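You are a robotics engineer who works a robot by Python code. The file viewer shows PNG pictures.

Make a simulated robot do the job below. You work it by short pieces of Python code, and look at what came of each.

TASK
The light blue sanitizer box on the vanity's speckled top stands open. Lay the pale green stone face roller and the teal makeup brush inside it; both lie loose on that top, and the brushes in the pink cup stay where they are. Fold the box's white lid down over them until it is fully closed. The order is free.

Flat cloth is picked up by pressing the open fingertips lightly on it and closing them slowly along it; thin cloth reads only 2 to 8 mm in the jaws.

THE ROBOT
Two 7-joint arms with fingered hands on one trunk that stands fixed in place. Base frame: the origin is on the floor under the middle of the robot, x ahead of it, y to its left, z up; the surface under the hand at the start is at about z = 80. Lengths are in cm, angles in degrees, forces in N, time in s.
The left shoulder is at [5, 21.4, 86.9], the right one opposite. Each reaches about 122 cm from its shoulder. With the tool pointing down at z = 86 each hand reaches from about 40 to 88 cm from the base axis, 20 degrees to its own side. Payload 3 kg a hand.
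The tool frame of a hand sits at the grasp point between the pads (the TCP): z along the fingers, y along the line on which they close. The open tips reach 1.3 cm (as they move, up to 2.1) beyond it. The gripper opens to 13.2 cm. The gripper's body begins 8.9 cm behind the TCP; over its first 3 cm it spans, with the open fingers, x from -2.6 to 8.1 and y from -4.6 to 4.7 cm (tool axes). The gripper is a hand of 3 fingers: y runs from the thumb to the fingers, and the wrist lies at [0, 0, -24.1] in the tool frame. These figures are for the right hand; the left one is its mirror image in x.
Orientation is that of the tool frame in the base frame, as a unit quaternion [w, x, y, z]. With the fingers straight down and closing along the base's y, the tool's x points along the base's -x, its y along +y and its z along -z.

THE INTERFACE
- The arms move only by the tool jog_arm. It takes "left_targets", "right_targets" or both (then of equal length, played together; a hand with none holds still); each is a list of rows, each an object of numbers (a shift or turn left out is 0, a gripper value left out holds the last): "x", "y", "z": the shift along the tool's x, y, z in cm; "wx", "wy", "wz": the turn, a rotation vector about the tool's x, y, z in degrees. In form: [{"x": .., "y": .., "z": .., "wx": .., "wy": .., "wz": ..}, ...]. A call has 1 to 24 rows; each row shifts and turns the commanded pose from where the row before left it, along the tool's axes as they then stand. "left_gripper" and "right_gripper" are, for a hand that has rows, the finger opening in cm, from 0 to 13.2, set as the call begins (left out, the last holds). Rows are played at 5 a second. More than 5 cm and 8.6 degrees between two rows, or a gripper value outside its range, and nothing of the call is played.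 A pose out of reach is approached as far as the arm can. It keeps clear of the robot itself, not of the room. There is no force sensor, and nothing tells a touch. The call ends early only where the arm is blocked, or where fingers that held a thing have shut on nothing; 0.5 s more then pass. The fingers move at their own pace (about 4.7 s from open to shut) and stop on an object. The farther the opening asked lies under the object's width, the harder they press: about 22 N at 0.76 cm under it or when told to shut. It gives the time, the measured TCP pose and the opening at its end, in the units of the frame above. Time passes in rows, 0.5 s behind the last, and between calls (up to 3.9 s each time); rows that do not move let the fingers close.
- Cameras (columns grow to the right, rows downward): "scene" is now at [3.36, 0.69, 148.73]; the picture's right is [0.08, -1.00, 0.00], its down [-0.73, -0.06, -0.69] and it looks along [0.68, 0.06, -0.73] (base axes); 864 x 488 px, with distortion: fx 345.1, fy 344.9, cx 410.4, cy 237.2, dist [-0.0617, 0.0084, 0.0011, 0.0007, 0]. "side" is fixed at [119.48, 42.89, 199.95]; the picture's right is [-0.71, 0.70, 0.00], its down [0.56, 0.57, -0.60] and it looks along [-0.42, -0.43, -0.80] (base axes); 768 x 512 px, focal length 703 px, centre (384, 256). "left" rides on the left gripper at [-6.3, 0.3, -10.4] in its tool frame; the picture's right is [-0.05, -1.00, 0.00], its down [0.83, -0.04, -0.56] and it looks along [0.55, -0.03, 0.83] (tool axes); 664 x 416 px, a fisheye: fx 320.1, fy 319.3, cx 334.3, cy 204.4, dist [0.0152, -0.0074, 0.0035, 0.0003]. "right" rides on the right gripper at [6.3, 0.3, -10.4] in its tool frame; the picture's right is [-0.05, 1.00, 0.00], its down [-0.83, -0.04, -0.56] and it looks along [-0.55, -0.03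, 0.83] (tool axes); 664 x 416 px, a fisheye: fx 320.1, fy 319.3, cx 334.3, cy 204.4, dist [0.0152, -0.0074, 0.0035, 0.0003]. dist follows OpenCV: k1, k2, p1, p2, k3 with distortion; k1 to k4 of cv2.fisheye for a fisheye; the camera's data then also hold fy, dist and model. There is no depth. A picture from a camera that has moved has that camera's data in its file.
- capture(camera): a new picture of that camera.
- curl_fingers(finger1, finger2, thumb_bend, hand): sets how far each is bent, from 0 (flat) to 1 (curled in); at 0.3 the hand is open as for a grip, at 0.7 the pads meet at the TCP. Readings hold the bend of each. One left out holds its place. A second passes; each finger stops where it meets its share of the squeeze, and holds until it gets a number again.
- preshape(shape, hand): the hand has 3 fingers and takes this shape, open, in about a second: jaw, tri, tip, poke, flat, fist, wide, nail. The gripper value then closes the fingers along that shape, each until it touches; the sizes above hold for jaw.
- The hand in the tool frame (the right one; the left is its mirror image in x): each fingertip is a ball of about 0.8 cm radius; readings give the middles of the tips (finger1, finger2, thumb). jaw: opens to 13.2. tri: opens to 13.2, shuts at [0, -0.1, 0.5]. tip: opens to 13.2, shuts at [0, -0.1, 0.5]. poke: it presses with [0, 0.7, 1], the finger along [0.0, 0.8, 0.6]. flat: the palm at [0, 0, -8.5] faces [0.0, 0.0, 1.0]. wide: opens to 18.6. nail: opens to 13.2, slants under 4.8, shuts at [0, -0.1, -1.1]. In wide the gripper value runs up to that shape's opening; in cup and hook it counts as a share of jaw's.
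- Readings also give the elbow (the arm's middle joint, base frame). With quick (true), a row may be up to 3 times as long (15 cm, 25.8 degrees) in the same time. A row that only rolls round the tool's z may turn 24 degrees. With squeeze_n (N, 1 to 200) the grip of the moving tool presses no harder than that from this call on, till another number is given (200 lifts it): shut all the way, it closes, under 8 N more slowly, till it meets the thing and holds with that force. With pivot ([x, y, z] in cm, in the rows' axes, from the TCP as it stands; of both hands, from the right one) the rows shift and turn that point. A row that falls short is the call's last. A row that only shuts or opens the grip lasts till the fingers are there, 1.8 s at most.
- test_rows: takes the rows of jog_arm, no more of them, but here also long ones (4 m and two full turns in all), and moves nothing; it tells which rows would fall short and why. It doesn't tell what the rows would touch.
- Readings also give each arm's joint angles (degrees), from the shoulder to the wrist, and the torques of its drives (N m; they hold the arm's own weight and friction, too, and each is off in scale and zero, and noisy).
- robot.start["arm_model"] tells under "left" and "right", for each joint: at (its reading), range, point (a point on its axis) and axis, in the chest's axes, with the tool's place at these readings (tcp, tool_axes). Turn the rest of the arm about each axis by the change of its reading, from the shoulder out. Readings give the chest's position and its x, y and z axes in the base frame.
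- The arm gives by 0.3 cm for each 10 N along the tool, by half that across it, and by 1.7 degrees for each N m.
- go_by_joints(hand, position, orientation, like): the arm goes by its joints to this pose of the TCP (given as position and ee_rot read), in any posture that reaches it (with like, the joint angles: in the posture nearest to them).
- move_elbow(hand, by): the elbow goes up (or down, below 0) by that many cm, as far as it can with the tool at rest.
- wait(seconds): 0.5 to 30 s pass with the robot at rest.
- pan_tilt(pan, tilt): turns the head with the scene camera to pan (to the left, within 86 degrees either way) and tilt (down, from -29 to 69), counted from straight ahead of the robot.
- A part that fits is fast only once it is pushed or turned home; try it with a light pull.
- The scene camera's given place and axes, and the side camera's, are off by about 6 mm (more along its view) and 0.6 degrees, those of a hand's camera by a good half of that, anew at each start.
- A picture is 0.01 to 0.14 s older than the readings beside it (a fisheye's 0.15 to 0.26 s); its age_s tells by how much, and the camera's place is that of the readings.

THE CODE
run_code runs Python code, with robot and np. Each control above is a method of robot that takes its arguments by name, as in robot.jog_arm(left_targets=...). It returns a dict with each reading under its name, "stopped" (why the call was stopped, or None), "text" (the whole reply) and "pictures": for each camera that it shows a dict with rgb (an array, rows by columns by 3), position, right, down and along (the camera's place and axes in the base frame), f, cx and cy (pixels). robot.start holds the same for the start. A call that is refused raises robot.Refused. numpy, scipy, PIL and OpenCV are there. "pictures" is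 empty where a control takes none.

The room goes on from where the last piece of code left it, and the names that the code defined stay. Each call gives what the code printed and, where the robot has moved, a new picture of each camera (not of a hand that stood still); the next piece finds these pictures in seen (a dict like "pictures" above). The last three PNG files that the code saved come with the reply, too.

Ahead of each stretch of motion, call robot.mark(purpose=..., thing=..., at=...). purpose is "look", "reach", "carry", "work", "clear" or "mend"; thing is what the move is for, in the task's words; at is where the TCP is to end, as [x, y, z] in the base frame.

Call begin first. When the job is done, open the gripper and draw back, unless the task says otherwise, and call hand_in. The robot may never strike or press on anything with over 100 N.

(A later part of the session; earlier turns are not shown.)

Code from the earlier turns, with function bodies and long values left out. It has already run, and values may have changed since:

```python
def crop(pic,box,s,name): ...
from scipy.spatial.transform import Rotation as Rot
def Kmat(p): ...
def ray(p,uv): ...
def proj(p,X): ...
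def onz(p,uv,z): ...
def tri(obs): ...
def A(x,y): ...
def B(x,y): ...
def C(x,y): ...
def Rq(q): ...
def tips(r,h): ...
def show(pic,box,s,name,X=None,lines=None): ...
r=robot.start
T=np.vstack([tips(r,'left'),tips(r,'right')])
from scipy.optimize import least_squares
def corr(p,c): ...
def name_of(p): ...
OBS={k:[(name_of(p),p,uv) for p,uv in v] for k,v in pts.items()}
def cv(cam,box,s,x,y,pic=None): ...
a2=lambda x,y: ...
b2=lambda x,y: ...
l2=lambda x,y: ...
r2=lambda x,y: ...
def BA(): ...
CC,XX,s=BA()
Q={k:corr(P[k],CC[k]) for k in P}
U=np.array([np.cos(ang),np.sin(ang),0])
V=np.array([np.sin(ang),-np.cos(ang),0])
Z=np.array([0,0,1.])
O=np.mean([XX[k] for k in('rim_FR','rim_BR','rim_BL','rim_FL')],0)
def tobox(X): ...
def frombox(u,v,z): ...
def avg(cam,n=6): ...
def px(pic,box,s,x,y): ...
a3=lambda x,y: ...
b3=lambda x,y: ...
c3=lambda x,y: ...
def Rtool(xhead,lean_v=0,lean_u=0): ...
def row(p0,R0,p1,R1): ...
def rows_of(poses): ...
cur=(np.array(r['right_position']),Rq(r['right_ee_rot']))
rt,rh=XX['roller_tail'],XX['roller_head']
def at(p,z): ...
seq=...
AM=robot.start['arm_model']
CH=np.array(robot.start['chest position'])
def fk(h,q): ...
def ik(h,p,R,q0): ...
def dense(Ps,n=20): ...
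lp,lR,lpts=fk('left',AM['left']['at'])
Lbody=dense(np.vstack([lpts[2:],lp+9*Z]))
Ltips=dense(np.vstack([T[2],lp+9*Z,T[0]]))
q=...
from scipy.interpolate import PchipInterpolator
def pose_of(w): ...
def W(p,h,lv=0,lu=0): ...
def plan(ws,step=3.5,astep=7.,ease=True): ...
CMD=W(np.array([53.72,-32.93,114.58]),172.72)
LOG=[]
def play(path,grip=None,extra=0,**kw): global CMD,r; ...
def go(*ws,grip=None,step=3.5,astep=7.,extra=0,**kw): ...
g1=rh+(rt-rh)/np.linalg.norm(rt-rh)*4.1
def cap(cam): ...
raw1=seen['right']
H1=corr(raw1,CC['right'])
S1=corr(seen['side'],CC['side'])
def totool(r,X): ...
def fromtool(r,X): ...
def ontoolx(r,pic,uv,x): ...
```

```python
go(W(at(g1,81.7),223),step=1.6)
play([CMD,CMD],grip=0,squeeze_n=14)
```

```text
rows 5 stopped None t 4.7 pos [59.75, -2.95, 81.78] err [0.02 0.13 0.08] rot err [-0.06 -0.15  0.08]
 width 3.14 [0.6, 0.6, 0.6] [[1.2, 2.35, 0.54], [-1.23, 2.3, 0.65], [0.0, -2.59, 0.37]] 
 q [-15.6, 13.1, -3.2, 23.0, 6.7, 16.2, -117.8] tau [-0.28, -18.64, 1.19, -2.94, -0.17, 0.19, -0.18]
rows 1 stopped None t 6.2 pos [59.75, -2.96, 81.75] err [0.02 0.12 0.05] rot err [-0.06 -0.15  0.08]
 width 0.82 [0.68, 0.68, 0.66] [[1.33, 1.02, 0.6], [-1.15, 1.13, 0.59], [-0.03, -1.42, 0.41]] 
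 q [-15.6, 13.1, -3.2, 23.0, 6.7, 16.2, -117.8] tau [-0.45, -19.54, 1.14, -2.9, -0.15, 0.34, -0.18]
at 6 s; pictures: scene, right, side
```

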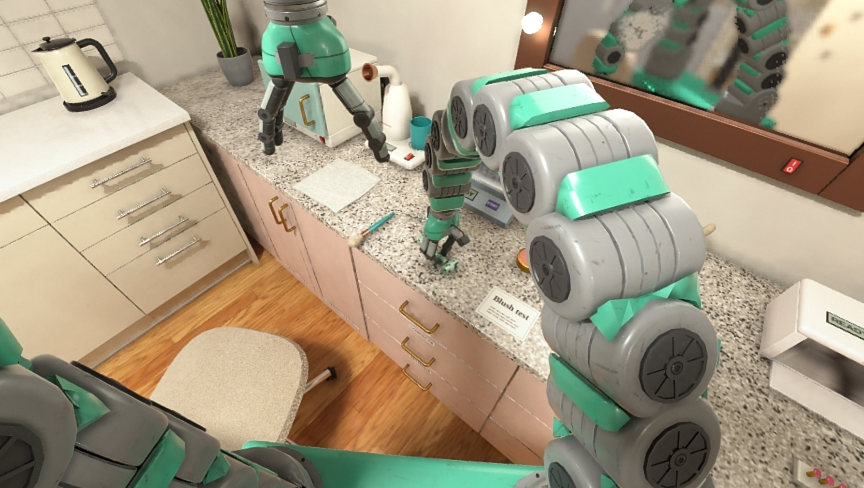

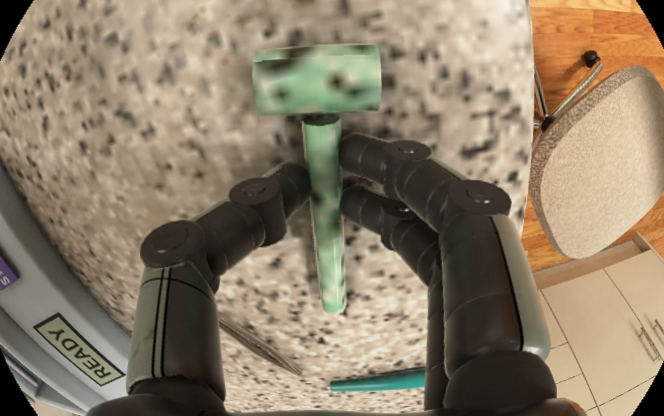

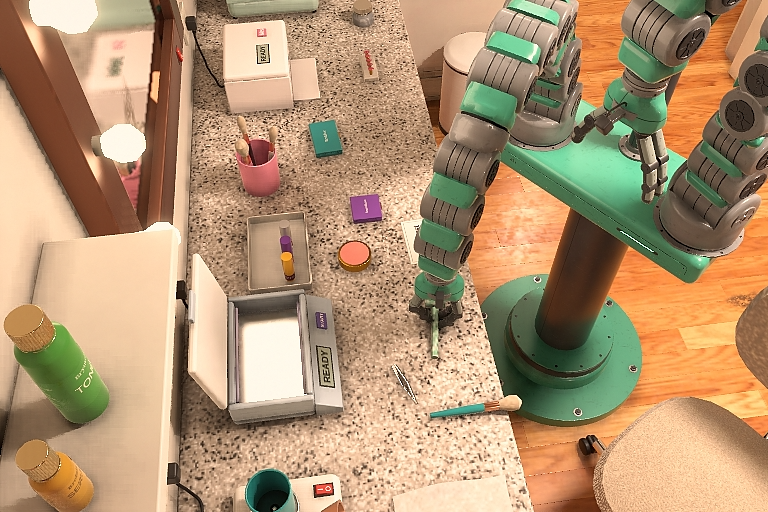

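```python
r2_=r; H2=corr(seen['right'],CC['right'])
def WB(u,v,z,yaw,L,base=233.5,pitch=0):
    a=np.radians(yaw); return W(frombox(u,v,z),base+yaw,L*np.cos(a)-pitch*np.sin(a),L*np.sin(a)+pitch*np.cos(a))
def test(*ws): return robot.test_rows(right_targets=rows_of([pose_of(w) for w in [CMD,*ws]]))['text'].split('\n')[0]
def hand(op):
    k=(op-3.2)/2; S=[]
    for x,s in ((1.2,1),(-1.2,1),(0,-1)):
        J=np.array([[x,s*(2.45+k),.5,.82],[x,s*(3.5+.7*k),-1.9,1.05],[x,s*(4.8+.3*k),-4.8,1.35],[x,s*2.8,-9.3,1.5]])
        S.append(dense(J,8))
    return np.vstack(S)
def tb(X): X=X-O; return np.stack([X@U,X@V,X[:,2]],1)
def sdbox(X,lo,hi):
    c=(np.array(lo)+hi)/2;h=(np.array(hi)-lo)/2;q=np.abs(X-c)-h
    return np.linalg.norm(np.maximum(q,0),axis=1)+np.minimum(q.max(1),0)
FLOOR=82.1
def clear(w,S):
    p,R=pose_of(w); X=tb(S[:,:3]@R.T+p)
    walls={'front':([-11.7,-7.4,80],[11.7,-6.2,87.2]),'back':([-11.7,6.2,80],[11.7,7.4,87.2]),'R':([-11.7,-7.4,80],[-10.6,7.4,87.2]),'L':([10.6,-7.4,80],[11.7,7.4,87.2]),'floor':([-11,-7,70],[11,7,FLOOR]),'tubeF':([-10,-6.3,85.6],[10,-5.7,86.2]),'tubeB':([-10,5.7,85.6],[10,6.3,86.2])}
    return {k:round(float((sdbox(X,*b)-S[:,3]).min()),2) for k,b in walls.items()}
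roller=np.vstack([np.linspace([3,0,.5,.62],[-8,0,.8,.62],12),[[4.1+1.2*np.cos(a),y,.45+1.2*np.sin(a),0] for a in np.linspace(0,6.28,16) for y in(-2.1,2.1)]])
for yaw,L in [(20,0),(20,3),(20,6),(20,9)]:
    print('roller',yaw,L,test(W(at(g1,92),223),WB(-4,-1,91,yaw,14),WB(-4,.3,84,yaw,L)))
for yaw,L in [(20,6),(20,9),(20,12),(20,15)]:
    print('brush',yaw,L,test(W(at(g1,92),143),WB(1.7,-1,91,yaw,18,53.5),WB(1.7,1.4,84,yaw,L,53.5)))
for L in (5,8,11):
  for v in (0,.4,.8):
    w=WB(-4,v,84,20,L); print(L,v,clear(w,hand(2.2)),min(clear(w,roller).items(),key=lambda a:a[1] if a[0]!='floor' else 9),clear(w,roller)['floor'])
```

```text
roller 20 0 right hand would fall short: row 3 (row 3: the arm can't take that pose from this posture; short by 1.5 cm and 3.0 degrees; no clear posture reaches the last pose from here; it does with the tool turned by [-4.0, -14.0, 0.0] degrees about the base axes)
roller 20 3 every row is in reach
roller 20 6 every row is in reach
roller 20 9 every row is in reach
brush 20 6 right hand would fall short: row 3 (row 3: the arm can't take that pose from this posture; short by 3.2 cm and 5.0 degrees; no clear posture reaches the last pose from here; it does with the tool turned by [7.0, -13.0, 1.0] degrees about the base axes)
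brush 20 9 right hand would fall short: row 3 (row 3: the arm can't take that pose from this posture; short by 2.1 cm and 3.0 degrees; no clear posture reaches the last pose from here; it does with the tool turned by [14.0, -4.0, 2.0] degrees about the base axes)
brush 20 12 every row is in reach
brush 20 15 every row is in reach
5 0 {'front': 0.19, 'back': 1.55, 'R': 2.57, 'L': 11.95, 'floor': 0.41, 'tubeF': 0.37, 'tubeB': 1.54} ('R', 0.92) 0.08
5 0.4 {'front': 0.51, 'back': 1.18, 'R': 2.57, 'L': 11.95, 'floor': 0.41, 'tubeF': 0.7, 'tubeB': 1.19} ('R', 0.92) 0.08
5 0.8 {'front': 0.84, 'back': 0.84, 'R': 2.57, 'L': 11.95, 'floor': 0.41, 'tubeF': 1.02, 'tubeB': 0.82} ('R', 0.92) 0.08
8 0 {'front': -0.12, 'back': 1.83, 'R': 2.42, 'L': 12.07, 'floor': 0.31, 'tubeF': 0.12, 'tubeB': 1.77} ('R', 0.93) -0.02
8 0.4 {'front': 0.18, 'back': 1.47, 'R': 2.42, 'L': 12.07, 'floor': 0.31, 'tubeF': 0.43, 'tubeB': 1.4} ('R', 0.93) -0.02
8 0.8 {'front': 0.52, 'back': 1.09, 'R': 2.42, 'L': 12.07, 'floor': 0.31, 'tubeF': 0.74, 'tubeB': 1.04} ('R', 0.93) -0.02
11 0 {'front': -0.45, 'back': 2.1, 'R': 2.28, 'L': 12.19, 'floor': 0.22, 'tubeF': -0.14, 'tubeB': 1.98} ('R', 0.94) -0.11
11 0.4 {'front': -0.13, 'back': 1.72, 'R': 2.28, 'L': 12.19, 'floor': 0.22, 'tubeF': 0.14, 'tubeB': 1.62} ('R', 0.94) -0.11
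11 0.8 {'front': 0.22, 'back': 1.35, 'R': 2.28, 'L': 12.19, 'floor': 0.22, 'tubeF': 0.44, 'tubeB': 1.24} ('R', 0.94) -0.11
at 6 s; pictures: scene, side
```

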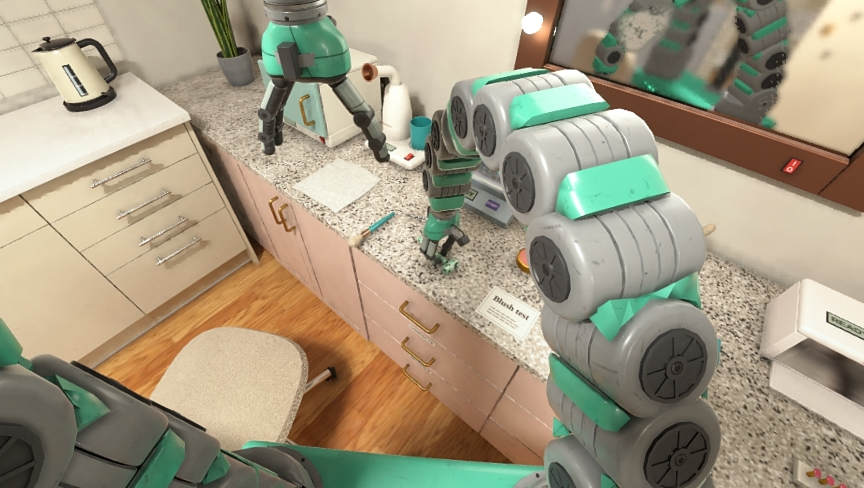

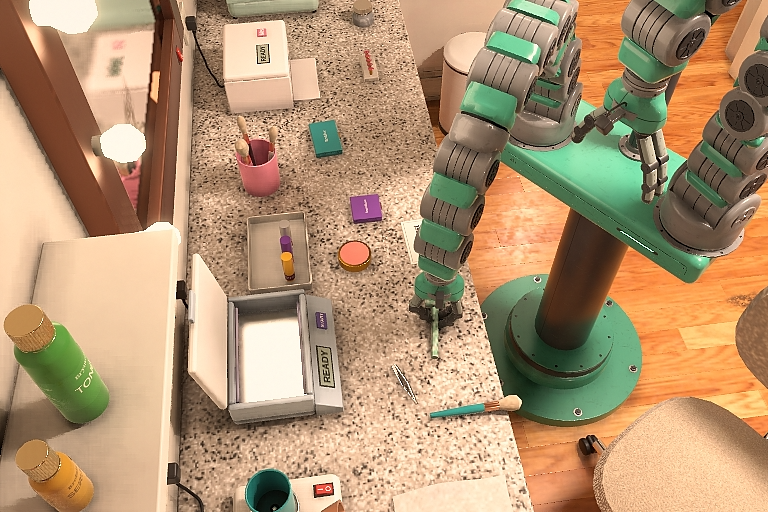

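```python
put1=WB(-4,.4,84,20,5)
path=plan([CMD,W(at(g1,86),223),W(at(g1,91.5)+5*V,228,3,1),WB(-4.2,-7,92.5,17,11),WB(-4.2,-.2,90,20,11)],step=3)
t=robot.test_rows(right_targets=rows_of([pose_of(w) for w in list(path)+[put1]]))['text'].split('\n')[0]; print(t,len(path))
print([min(min(clear(w,hand(1.3)).values()),min(clear(w,roller).values())) for w in path])
if t.startswith('every'):
    robot.mark(purpose='carry',thing='pale green stone face roller',at=[float(x) for x in put1[:3]])
    play(path)
```

```text
every row is in reach 16
[19.56, 19.57, 19.8, 19.6, 18.56, 16.84, 14.61, 11.94, 8.96, 6.26, 4.36, 4.06, 3.27, 2.99, 2.06, 1.6]
rows 15 stopped None t 9.7 pos [85.97, -22.05, 90.02] err [-0.15  0.08  0.02] rot err [-0.14  0.22 -0.01]
 width 0.79 [0.68, 0.68, 0.66] [[1.33, 1.02, 0.6], [-1.15, 1.13, 0.59], [-0.04, -1.39, 0.46]] 
 q [-6.0, 22.3, 3.4, 4.9, -5.8, 27.7, -164.1] tau [-0.16, -26.39, -0.99, -8.43, -0.34, 0.41, -0.15]
at 10 s; pictures: scene, right, side
```

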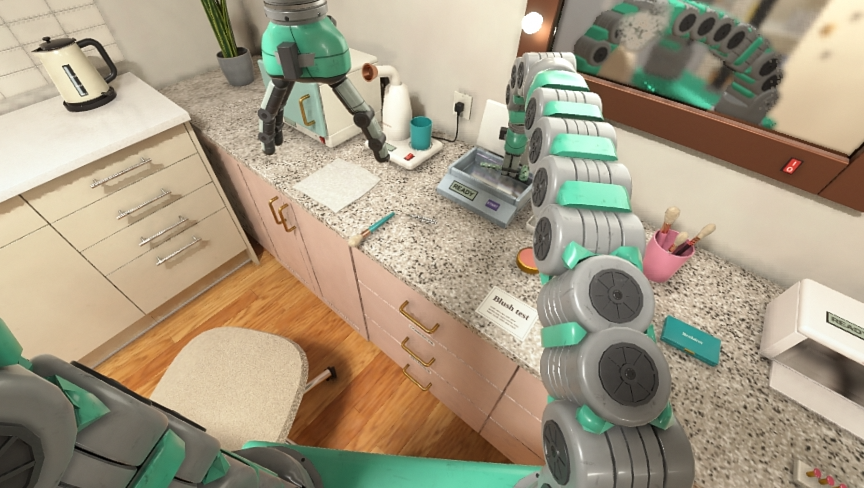

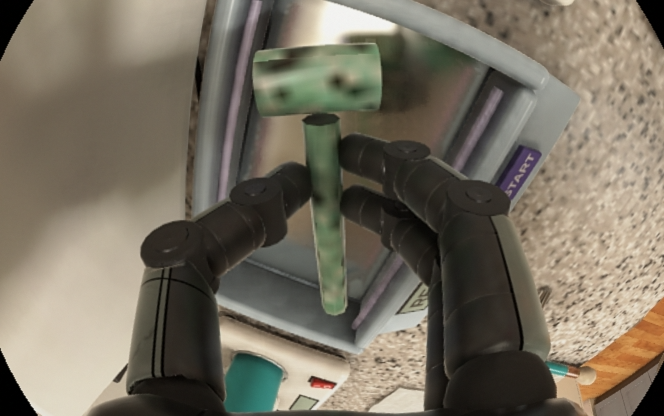

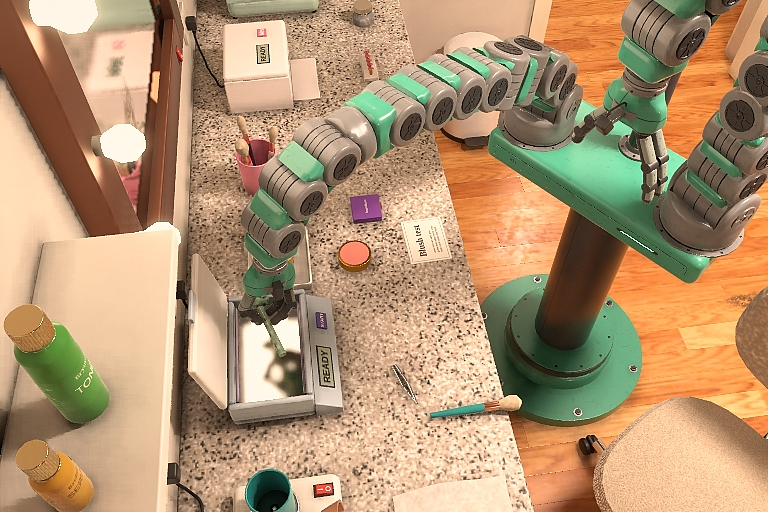

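```python
r3=r; raw3=seen['right']; H3=corr(raw3,CC['right']); S3=corr(seen['side'],CC['side'])
def rect(a,b,z): return dense(np.array([frombox(-a,-b,z),frombox(a,-b,z),frombox(a,b,z),frombox(-a,b,z),frombox(-a,-b,z)]))
LN=[rect(10.6,6.2,87.2),rect(11.7,7.4,87.2),rect(10.6,6.2,FLOOR)]
Hb=dict(H3); Hb['rgb']=(255*(H3['rgb']/255.)**.65).astype(np.uint8)
show(Hb,(150,0,620,416),3,'a.png',lines=LN)
show(Hb,(150,0,620,416),3,'b.png')
show(S3,(170,230,360,440),5,'c.png',tips(r,'right'),lines=LN)
```

```text
at 10 s; pictures: a.png, b.png, c.png
```

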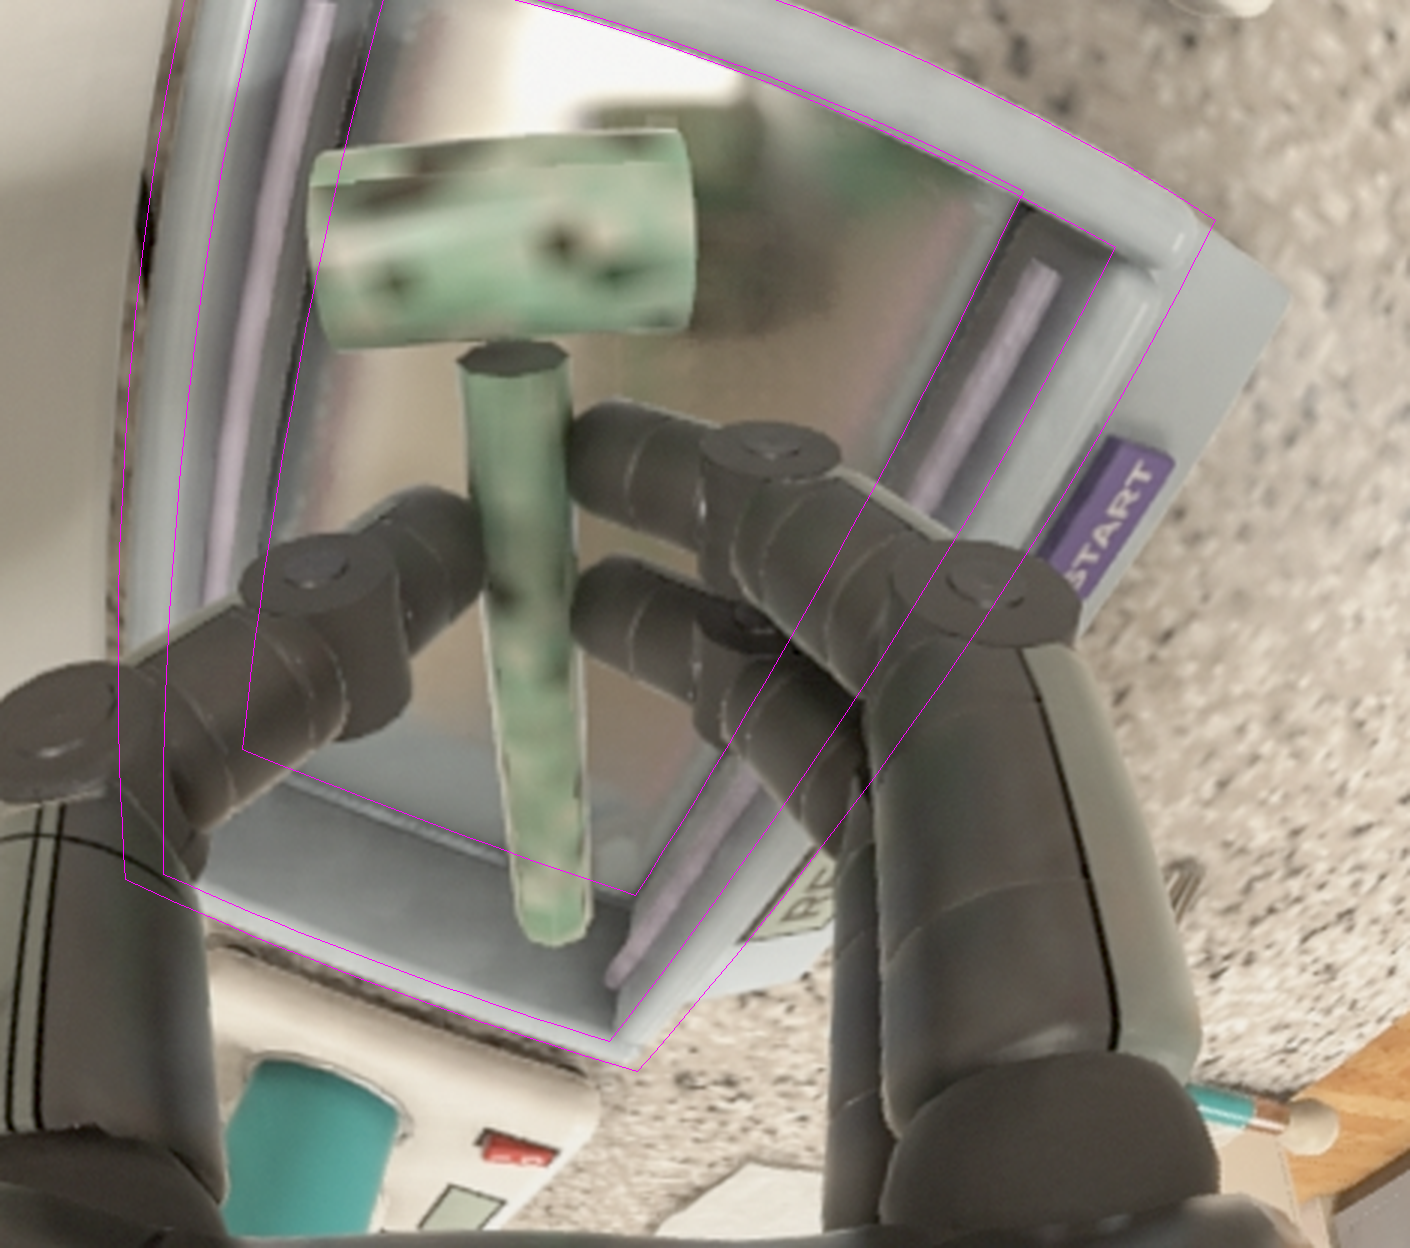

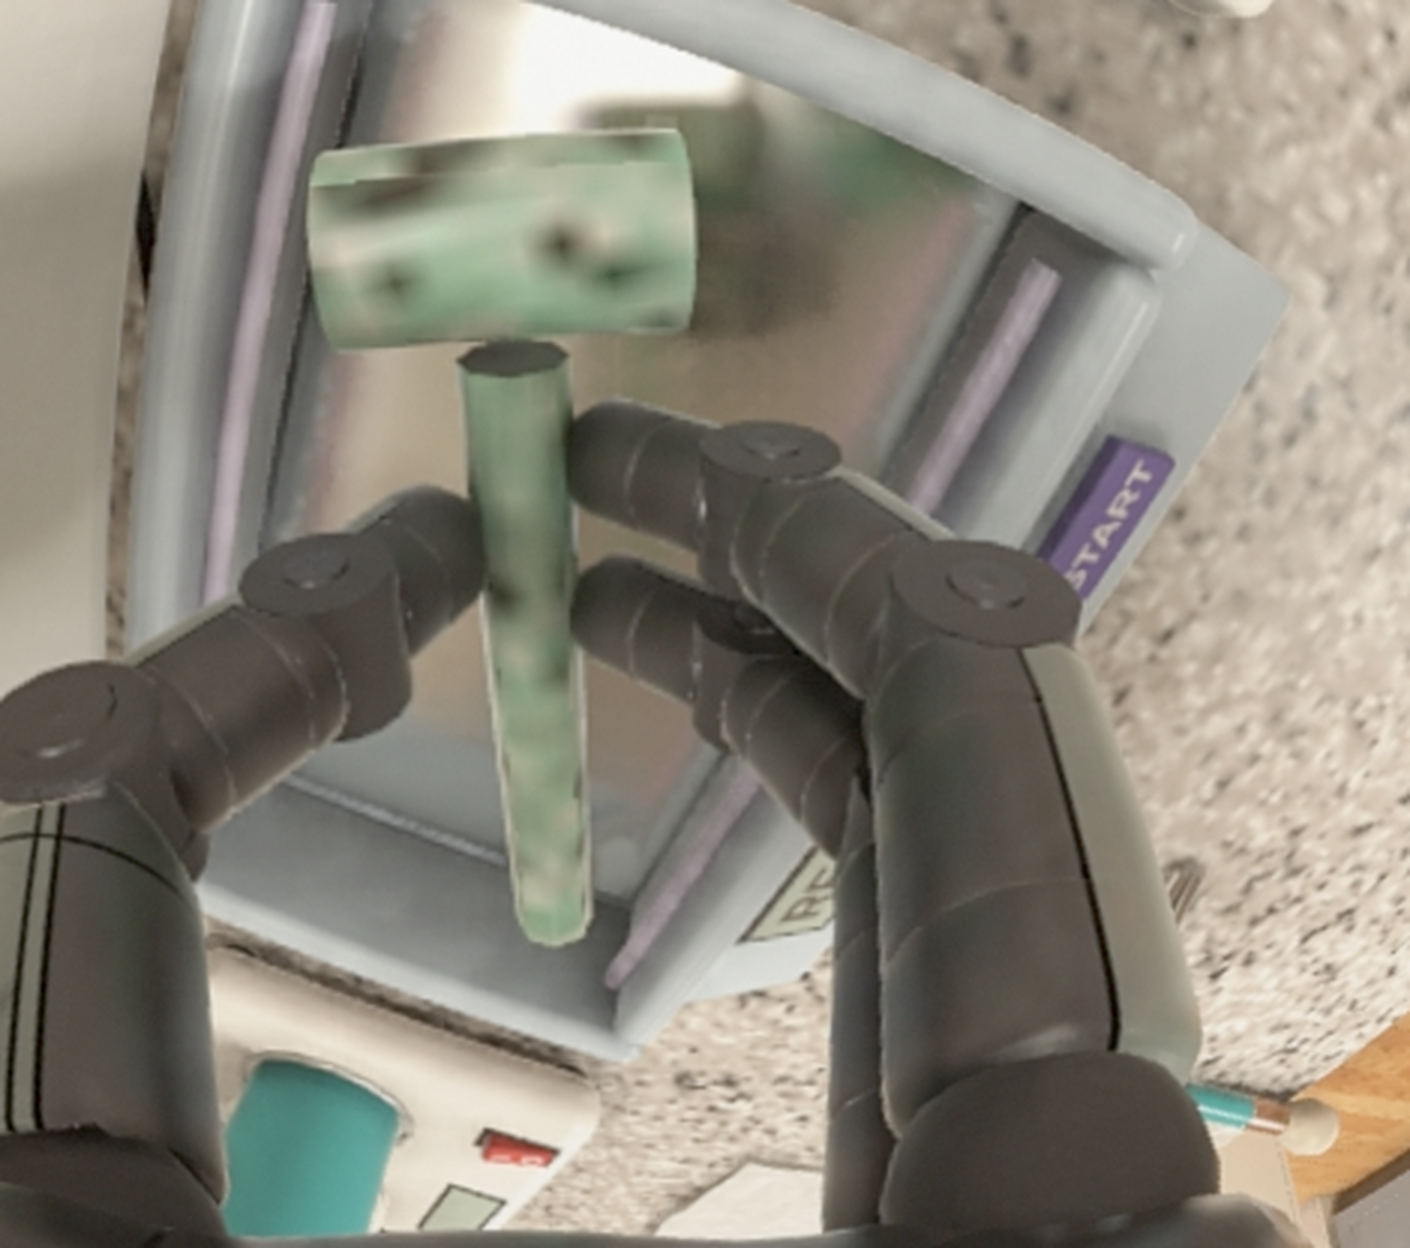

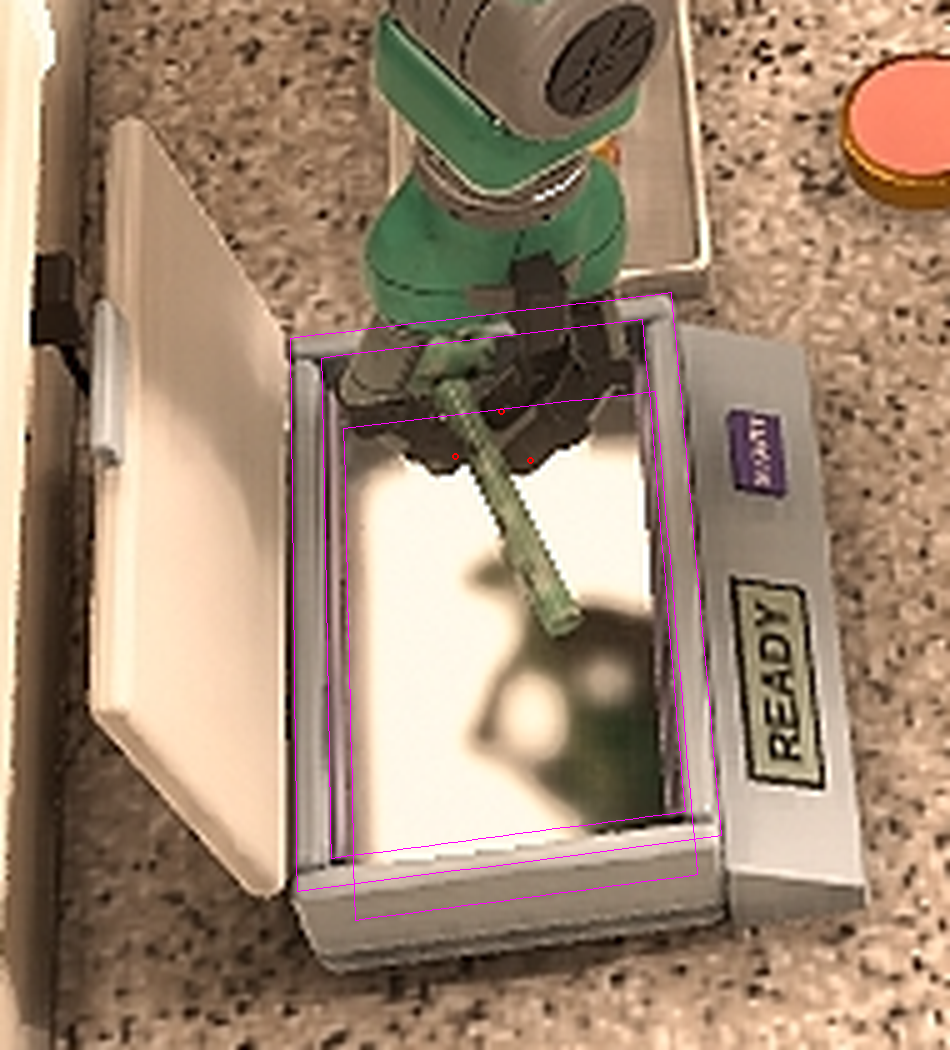

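```python
FLOOR=82.2
put1=WB(-4,.55,84.05,20,5)
path=plan([CMD,put1],step=1.5,astep=2)
print([min(clear(w,hand(1.3)).values()) for w in path])
play(path)
if r['stopped'] is None and np.linalg.norm(np.array(r['right_position'])-put1[:3])<.5:
    robot.mark(purpose='clear',thing='pale green stone face roller',at=[float(x) for x in frombox(-4,-.3,91)])
    play([CMD,CMD],grip=2.2)
```

```text
[3.69, 3.37, 2.79, 2.13, 1.51, 0.97, 0.4]
rows 6 stopped None t 11.4 pos [86.86, -22.52, 84.01] err [ 0.01 -0.1  -0.04] rot err [-0.    0.01 -0.08]
 width 0.79 [0.68, 0.68, 0.66] [[1.33, 1.02, 0.6], [-1.15, 1.13, 0.59], [-0.04, -1.39, 0.46]] 
 q [-4.6, 27.0, 3.2, -0.5, -2.4, 32.0, -165.8] tau [-0.43, -27.27, -0.22, -5.83, -0.27, -0.04, -0.14]
rows 1 stopped None t 12.5 pos [86.77, -22.53, 84.05] err [-0.08 -0.11  0.  ] rot err [-0.    0.01 -0.08]
 width 2.01 [0.63, 0.63, 0.64] [[1.28, 1.94, 0.65], [-1.14, 1.86, 0.62], [-0.05, -1.97, 0.39]] 
 q [-4.6, 27.0, 3.2, -0.5, -2.4, 32.0, -165.8] tau [-0.43, -25.78, -0.29, -4.38, -0.21, 0.15, -0.16]
at 13 s; pictures: scene, right, side
```

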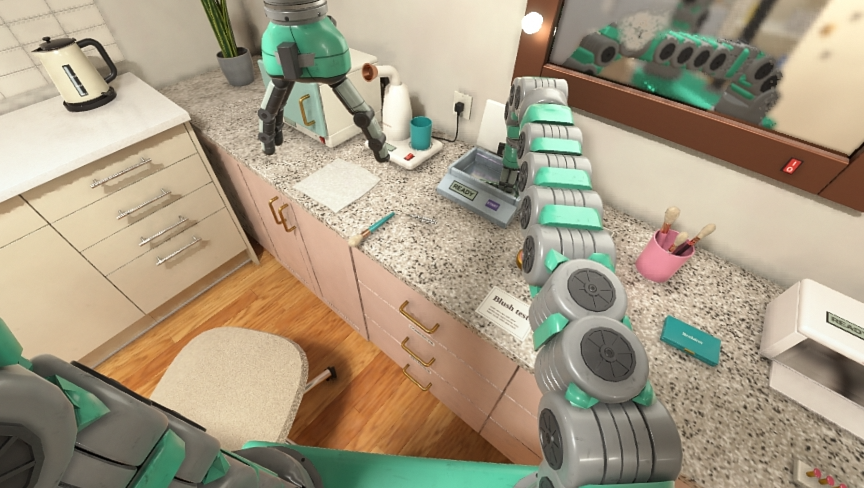

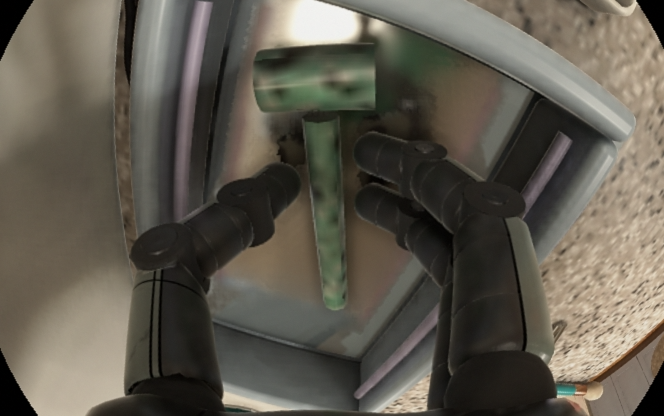

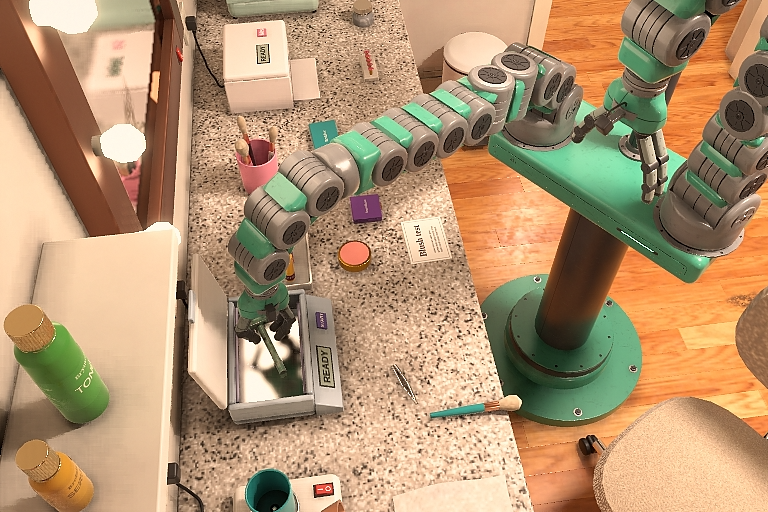

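```python
r4=r; raw4=seen['right']
bt=np.array([75.34,9.89,80.55]); bf=np.array([67.35,15.92,81.0]); bd=(bf-bt)/np.linalg.norm(bf-bt)
hb=np.degrees(np.arctan2(bd[1],bd[0])); g2=bt+bd*8.4; print(hb,g2,tobox(g2))
p1=plan([CMD,WB(-4.1,0,90.5,20,11)],step=2.2,astep=3)
p2=plan([p1[-1],W(frombox(-1,-7,93),232,8,3),W(at(g2,91)+3*V-1.5*U,150),W(at(g2,86.5),hb)],step=3.5,astep=7.5)
t=robot.test_rows(right_targets=rows_of([pose_of(w) for w in list(p1)+list(p2[1:])]))['text'].split('\n')[0]; print(t,len(p1),len(p2))
print([min(clear(w,hand(2.2)).values()) for w in p1],[min(clear(w,hand(3.2)).values()) for w in p2])
if t.startswith('every'):
    play(p1)
    robot.mark(purpose='reach',thing='teal makeup brush',at=[float(g2[0]),float(g2[1]),81.5])
    play(p2,grip=3.2)
```

```text
142.95838724535503 [68.64 14.95 80.93] [ 15.2  -36.31  80.93]
every row is in reach 6 18
[0.36, 1.02, 1.71, 2.61, 3.41, 3.86] [3.47, 3.02, 3.13, 3.91, 4.85, 4.75, 5.32, 6.66, 8.44, 10.5, 12.73, 15.1, 17.59, 20.22, 23.03, 25.55, 26.8, 27.49]
rows 5 stopped None t 14.0 pos [86.34, -22.17, 90.45] err [-0.   -0.   -0.05] rot err [ 0.02  0.2  -0.01]
 width 2.15 [0.63, 0.63, 0.64] [[1.24, 1.91, 0.48], [-1.12, 1.95, 0.59], [-0.05, -1.97, 0.39]] 
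 q [-4.6, 22.4, 2.4, 4.5, -5.2, 28.1, -163.9] tau [0.3, -24.24, 0.93, -5.34, -0.28, 0.19, -0.14]
rows 17 stopped None t 17.9 pos [68.7, 14.9, 86.6] err [ 0.06 -0.05  0.1 ] rot err [ 0.11 -0.04  0.3 ]
 width 3.17 [0.61, 0.61, 0.6] [[1.13, 2.39, 0.56], [-1.19, 2.27, 0.41], [0.07, -2.49, 0.46]] 
 q [-29.8, 20.4, 0.1, 8.9, -0.2, 27.7, -23.0] tau [-0.01, -22.73, 0.18, -5.51, -0.07, 0.41, -0.18]
at 18 s; pictures: scene, right, side
```

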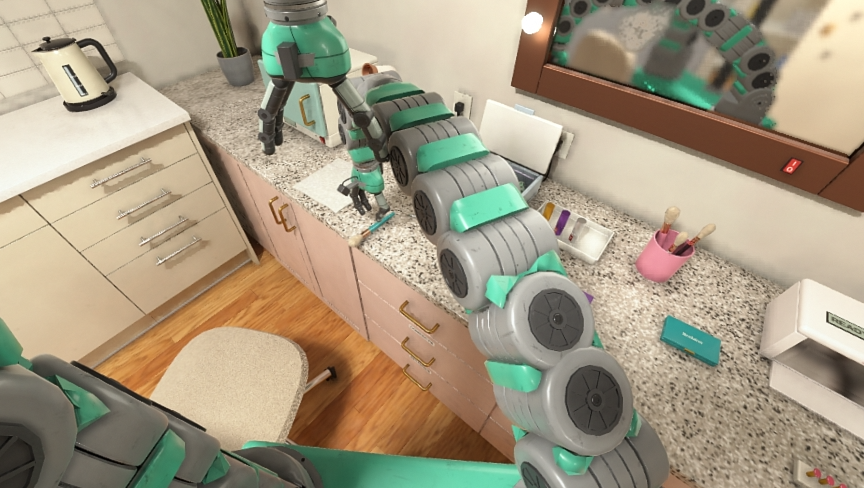

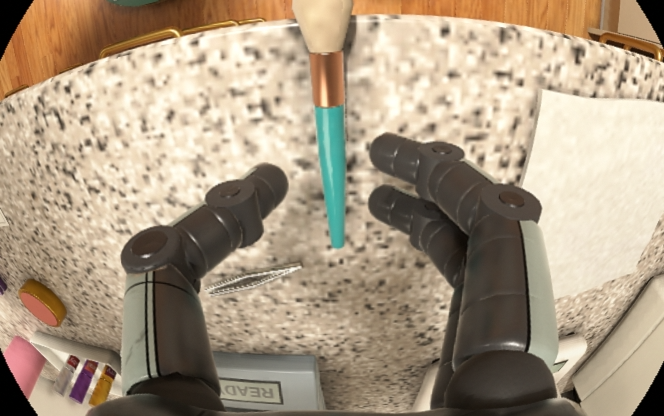

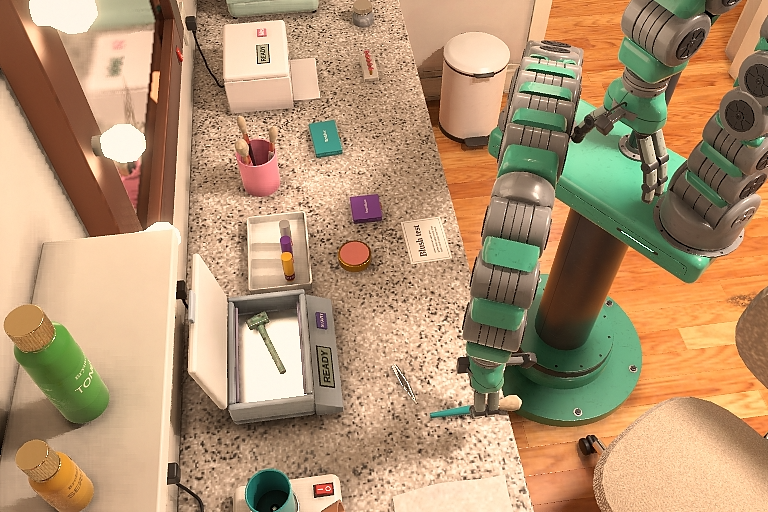

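```python
r5=r; raw5=seen['right']; H5=corr(raw5,CC['right']); S5=corr(seen['side'],CC['side'])
for n,o in {'btail':[(H5,(337.5,247)),(H1,(331,335)),(H2,(330,386)),(Q['side'],OBS['brush_tail'][1][2]),(Q['right'],OBS['brush_tail'][2][2])],'bfer':[(H5,(329,106)),(H1,(437,321)),(Q['side'],OBS['brush_fer'][1][2]),(Q['right'],OBS['brush_fer'][2][2])]}.items():
    X,e=tri(o); print(n,X,e,totool(r,X))
print('roller',tobox(onz(S5,(258,320.5),83.4)),tobox(onz(S5,(282.5,372),82.9)))
show(H5,(200,0,480,300),4,'a.png',[g2,bt,bf])
show(S5,(170,230,360,440),5,'c.png',lines=LN)
```

```text
btail [75.37  9.89 80.6 ] [0.1, 0.27, 0.05, 0.06, 0.15] [-8.34  0.07  6.01]
bfer [67.39 15.94 80.92] [0.17, 0.27, 0.07, 0.15] [1.68 0.04 5.68]
roller [-7.97  2.21 83.4 ] [ 3.72 -1.86 82.9 ]
at 18 s; pictures: a.png, c.png
```

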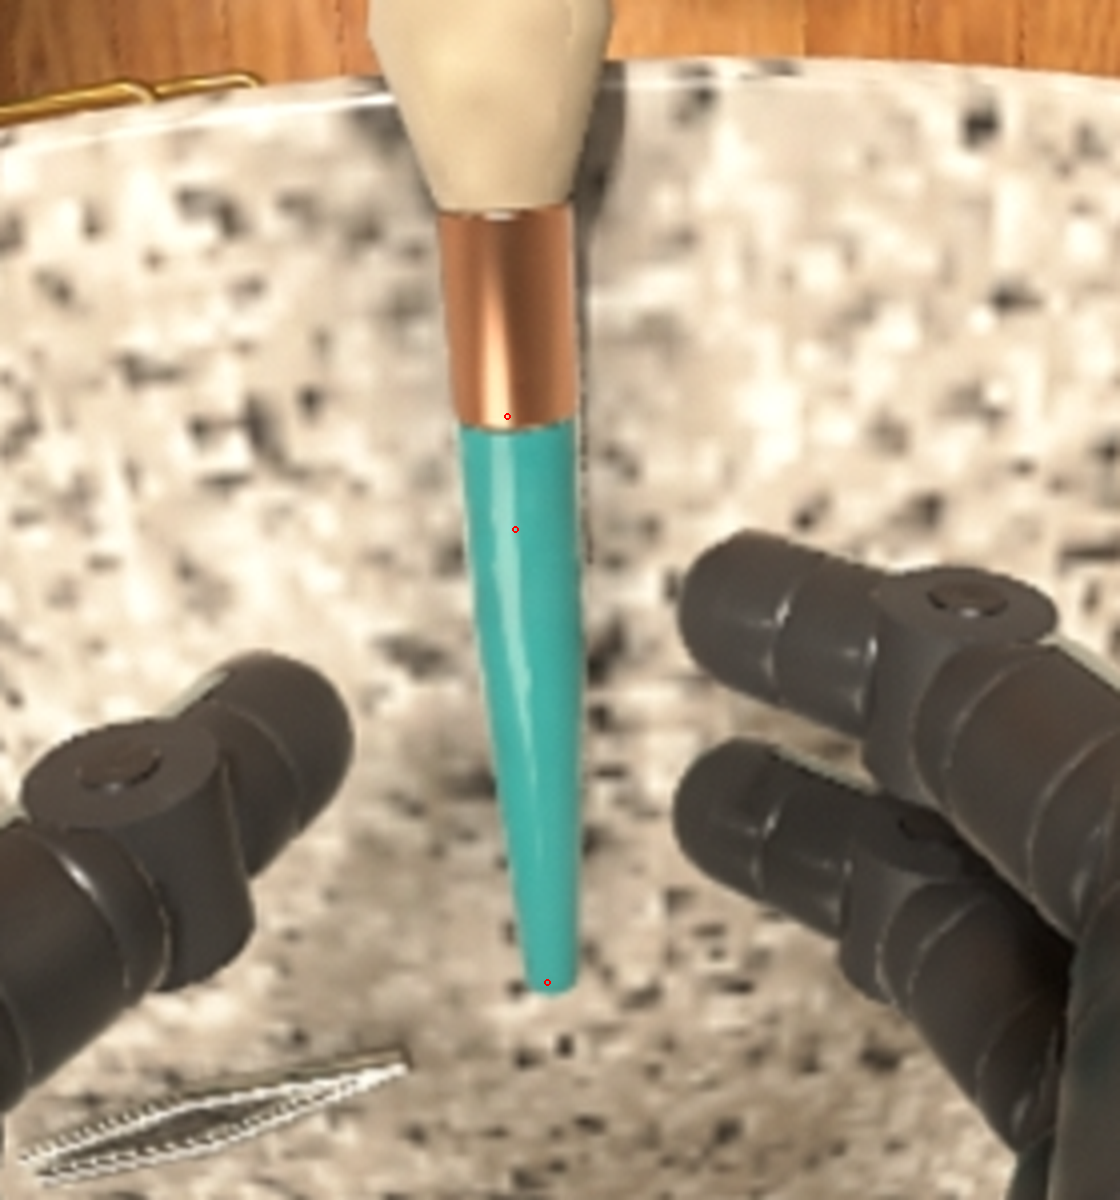

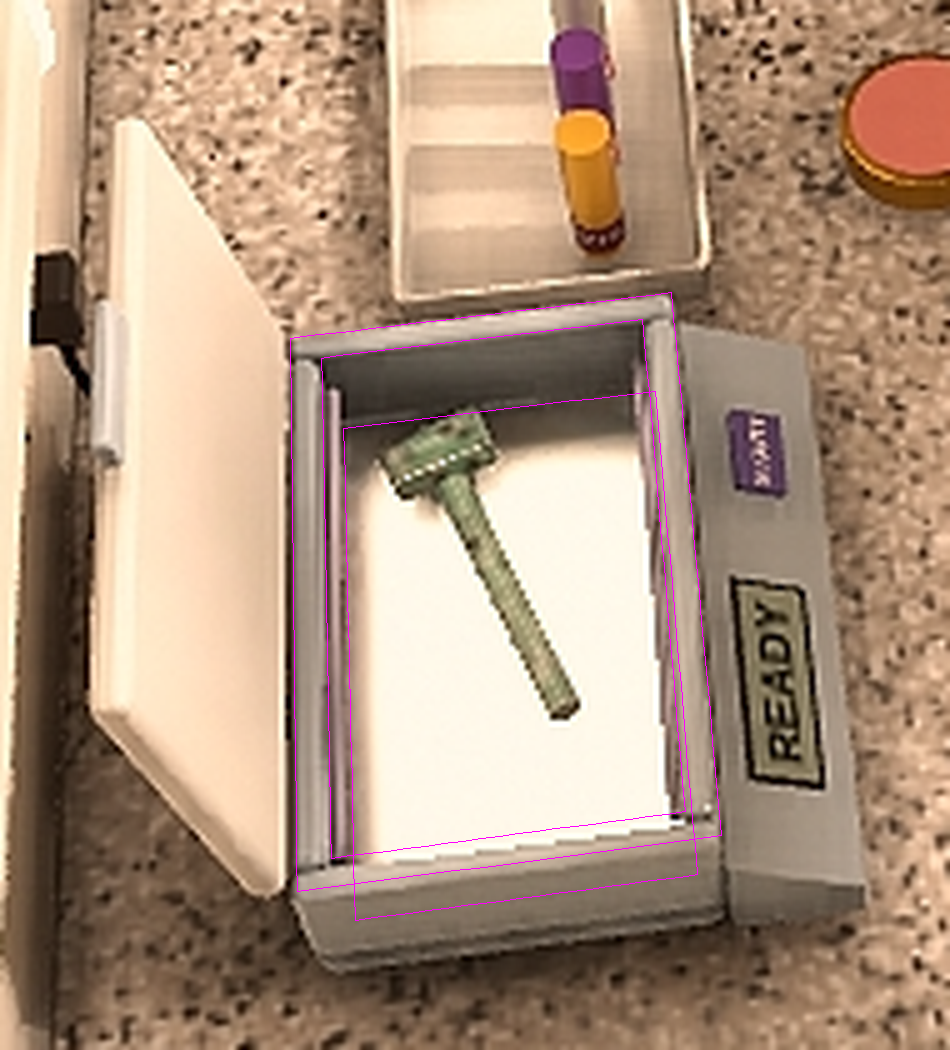

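```python
go(W(at(g2,81.38),hb),step=1.5)
play([CMD,CMD],grip=0,squeeze_n=10)
r6=r
```

```text
rows 5 stopped None t 19.1 pos [68.64, 14.86, 81.37] err [-0.   -0.09 -0.01] rot err [0.15 0.07 0.15]
 width 3.24 [0.61, 0.61, 0.6] [[1.13, 2.39, 0.56], [-1.19, 2.27, 0.41], [0.07, -2.49, 0.46]] 
 q [-29.6, 21.2, -0.1, 10.0, 0.0, 25.5, -23.0] tau [0.25, -15.1, 0.37, -0.55, -0.43, 0.17, -0.13]
rows 1 stopped None t 20.8 pos [68.68, 14.84, 81.36] err [ 0.04 -0.11 -0.02] rot err [0.   0.   0.15]
 width 1.26 [0.67, 0.67, 0.66] [[1.17, 1.39, 0.41], [-1.25, 1.4, 0.54], [-0.05, -1.52, 0.44]] 
 q [-29.6, 21.2, -0.1, 10.1, 0.0, 25.4, -23.0] tau [-0.25, -14.93, 0.48, 0.49, -0.05, 0.44, -0.19]
at 21 s; pictures: scene, right, side
```

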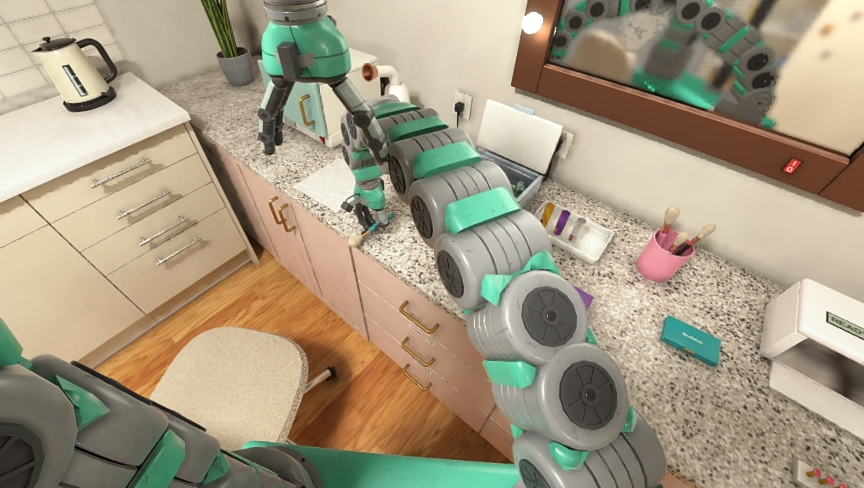

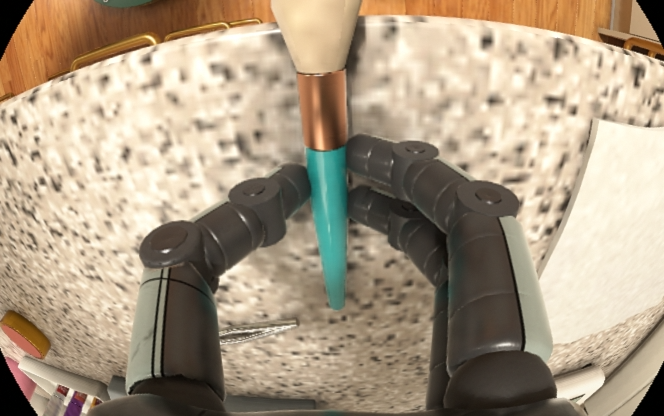

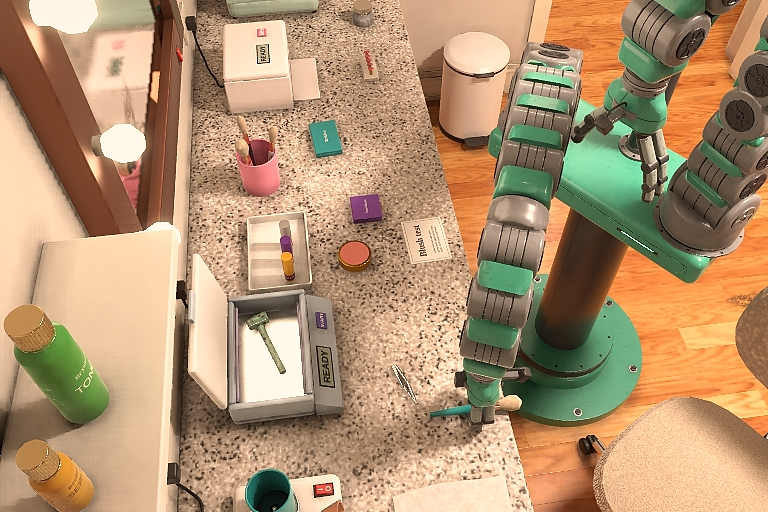

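```python
H4=corr(raw4,CC['right']); H6=corr(seen['right'],CC['right'])
h3=lambda x,y:px(H3,(150,0),3,x,y)
for n,o in {'tubeF_R':[h3(1047,268),(H4,(565,136))],'tubeF_L':[h3(615,980),(H4,(359,395))],'tubeB_R':[h3(320,5),(H4,(205,2)),b3(433,490),a3(570,893)],'floorFR':[h3(1022,208),(H4,(533,93))],'floorFL':[h3(633,905),(H4,(360,361))]}.items():
    X,e=tri(o); print(n,tobox(X),e)
print('roller by hand cam',tobox(onz(H4,(315,78),83.35)),tobox(onz(H4,(335,305),82.8)))
print('brush in tool',totool(r6,bt),totool(r6,bf),totool(r6,XX['brush_tip']))
brush=dense(np.array([[-8.0,-.05,.75,.42],[-2.5,-.05,.6,.72],[1.6,-.05,.5,.75],[4.3,-.05,.4,.75],[6.8,-.05,.35,1.35],[7.5,-.05,.35,1.1]]),10)
def sdseg(X,a,b,rad):
    a=np.array(a);b=np.array(b);t=np.clip((X-a)@(b-a)/((b-a)@(b-a)),0,1); return np.linalg.norm(X-a-t[:,None]*(b-a),axis=1)-rad
RH=np.array([-7.95,2.15,83.4]); RT=np.array([3.4,-1.8,82.9]); rd=(RT-RH)*[1,1,0]; rd/=np.linalg.norm(rd); rn=np.array([-rd[1],rd[0],0])
def sdcyl(X,c,n,h,rad):
    t=(X-c)@n; q=np.stack([np.abs(t)-h,np.linalg.norm(X-c-t[:,None]*n,axis=1)-rad],1); return np.linalg.norm(np.maximum(q,0),axis=1)+np.minimum(q.max(1),0)
def clear2(w,S):
    p,R=pose_of(w); X=tb(S[:,:3]@R.T+p)
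    d={'front':sdbox(X,[-11.7,-7.4,80],[11.7,-6.2,87.2]),'back':sdbox(X,[-11.7,6.2,80],[11.7,7.4,87.2]),'R':sdbox(X,[-11.7,-7.4,80],[-10.6,7.4,87.2]),'L':sdbox(X,[10.6,-7.4,80],[11.7,7.4,87.2]),'floor':X[:,2]-FLOOR,
       'tubeF':sdseg(X,[-9.8,-5.7,85.8],[9.8,-5.7,85.8],.27),'tubeB':sdseg(X,[-9.8,5.7,85.8],[9.8,5.7,85.8],.27),'rhandle':sdseg(X,RH,RT,.65),'rhead':sdcyl(X,RH,rn,2.1,1.25)}
    return {k:round(float((v-S[:,3]).min()),2) for k,v in d.items()}
res=[]
hd=hand(2.2)
for L in (14,17,20,23):
  best=None
  for u in (1.2,1.5,1.8):
    for v in np.arange(1.2,2.7,.2):
      for yaw in (14,17,20,23):
          w=WB(u,v,84.4,yaw,L,53.5); a=clear2(w,hd); b=clear2(w,brush)
          m=min(min(x for k,x in a.items() if k!='floor'),min(x for k,x in b.items() if k!='floor'))
          if best is None or m>best[0]: best=(m,L,u,round(v,1),yaw,a,b)
  print(best)
```

```text
tubeF_R [-9.83 -5.81 86.15] [0.04, 0.04]
tubeF_L [ 9.27 -5.78 86.12] [0.09, 0.09]
tubeB_R [-9.85  5.79 85.98] [0.11, 0.24, 0.19, 0.13]
floorFR [-10.4   -6.17  82.55] [0.09, 0.09]
floorFL [ 9.92 -6.01 83.02] [0.03, 0.03]
roller by hand cam [-7.9   2.14 83.35] [ 4.27 -2.34 82.8 ]
brush in tool [-8.3   0.08  0.81] [1.71 0.06 0.36] [8.62 0.   0.01]
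(-0.24, 14, 1.8, np.float64(2.0), 14, {'front': 1.45, 'back': 0.22, 'R': 9.67, 'L': 5.83, 'floor': 0.42, 'tubeF': 1.45, 'tubeB': -0.11, 'rhandle': -0.24, 'rhead': 6.47}, {'front': 5.19, 'back': 1.66, 'R': 4.26, 'L': 0.43, 'floor': 0.49, 'tubeF': 4.68, 'tubeB': 1.96, 'rhandle': 1.48, 'rhead': 0.01})
(-0.2, 17, 1.8, np.float64(2.2), 14, {'front': 1.42, 'back': 0.21, 'R': 9.59, 'L': 5.89, 'floor': 0.33, 'tubeF': 1.27, 'tubeB': -0.2, 'rhandle': -0.18, 'rhead': 6.51}, {'front': 5.39, 'back': 1.4, 'R': 4.28, 'L': 0.43, 'floor': 0.49, 'tubeF': 4.87, 'tubeB': 1.8, 'rhandle': 1.73, 'rhead': 0.26})
(-0.28, 20, 1.5, np.float64(2.4), 14, {'front': 1.44, 'back': 0.21, 'R': 9.22, 'L': 6.24, 'floor': 0.24, 'tubeF': 1.13, 'tubeB': -0.28, 'rhandle': -0.23, 'rhead': 6.26}, {'front': 5.58, 'back': 1.13, 'R': 4.0, 'L': 0.73, 'floor': 0.48, 'tubeF': 5.05, 'tubeB': 1.66, 'rhandle': 1.89, 'rhead': 0.42})
(-0.26, 23, 1.8, np.float64(2.4), 14, {'front': 1.3, 'back': 0.37, 'R': 9.46, 'L': 5.99, 'floor': 0.16, 'tubeF': 0.85, 'tubeB': -0.19, 'rhandle': -0.26, 'rhead': 6.57}, {'front': 5.57, 'back': 1.06, 'R': 4.31, 'L': 0.44, 'floor': 0.48, 'tubeF': 5.04, 'tubeB': 1.6, 'rhandle': 2.06, 'rhead': 0.59})
at 21 s; pictures: none, as the robot has not moved
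```

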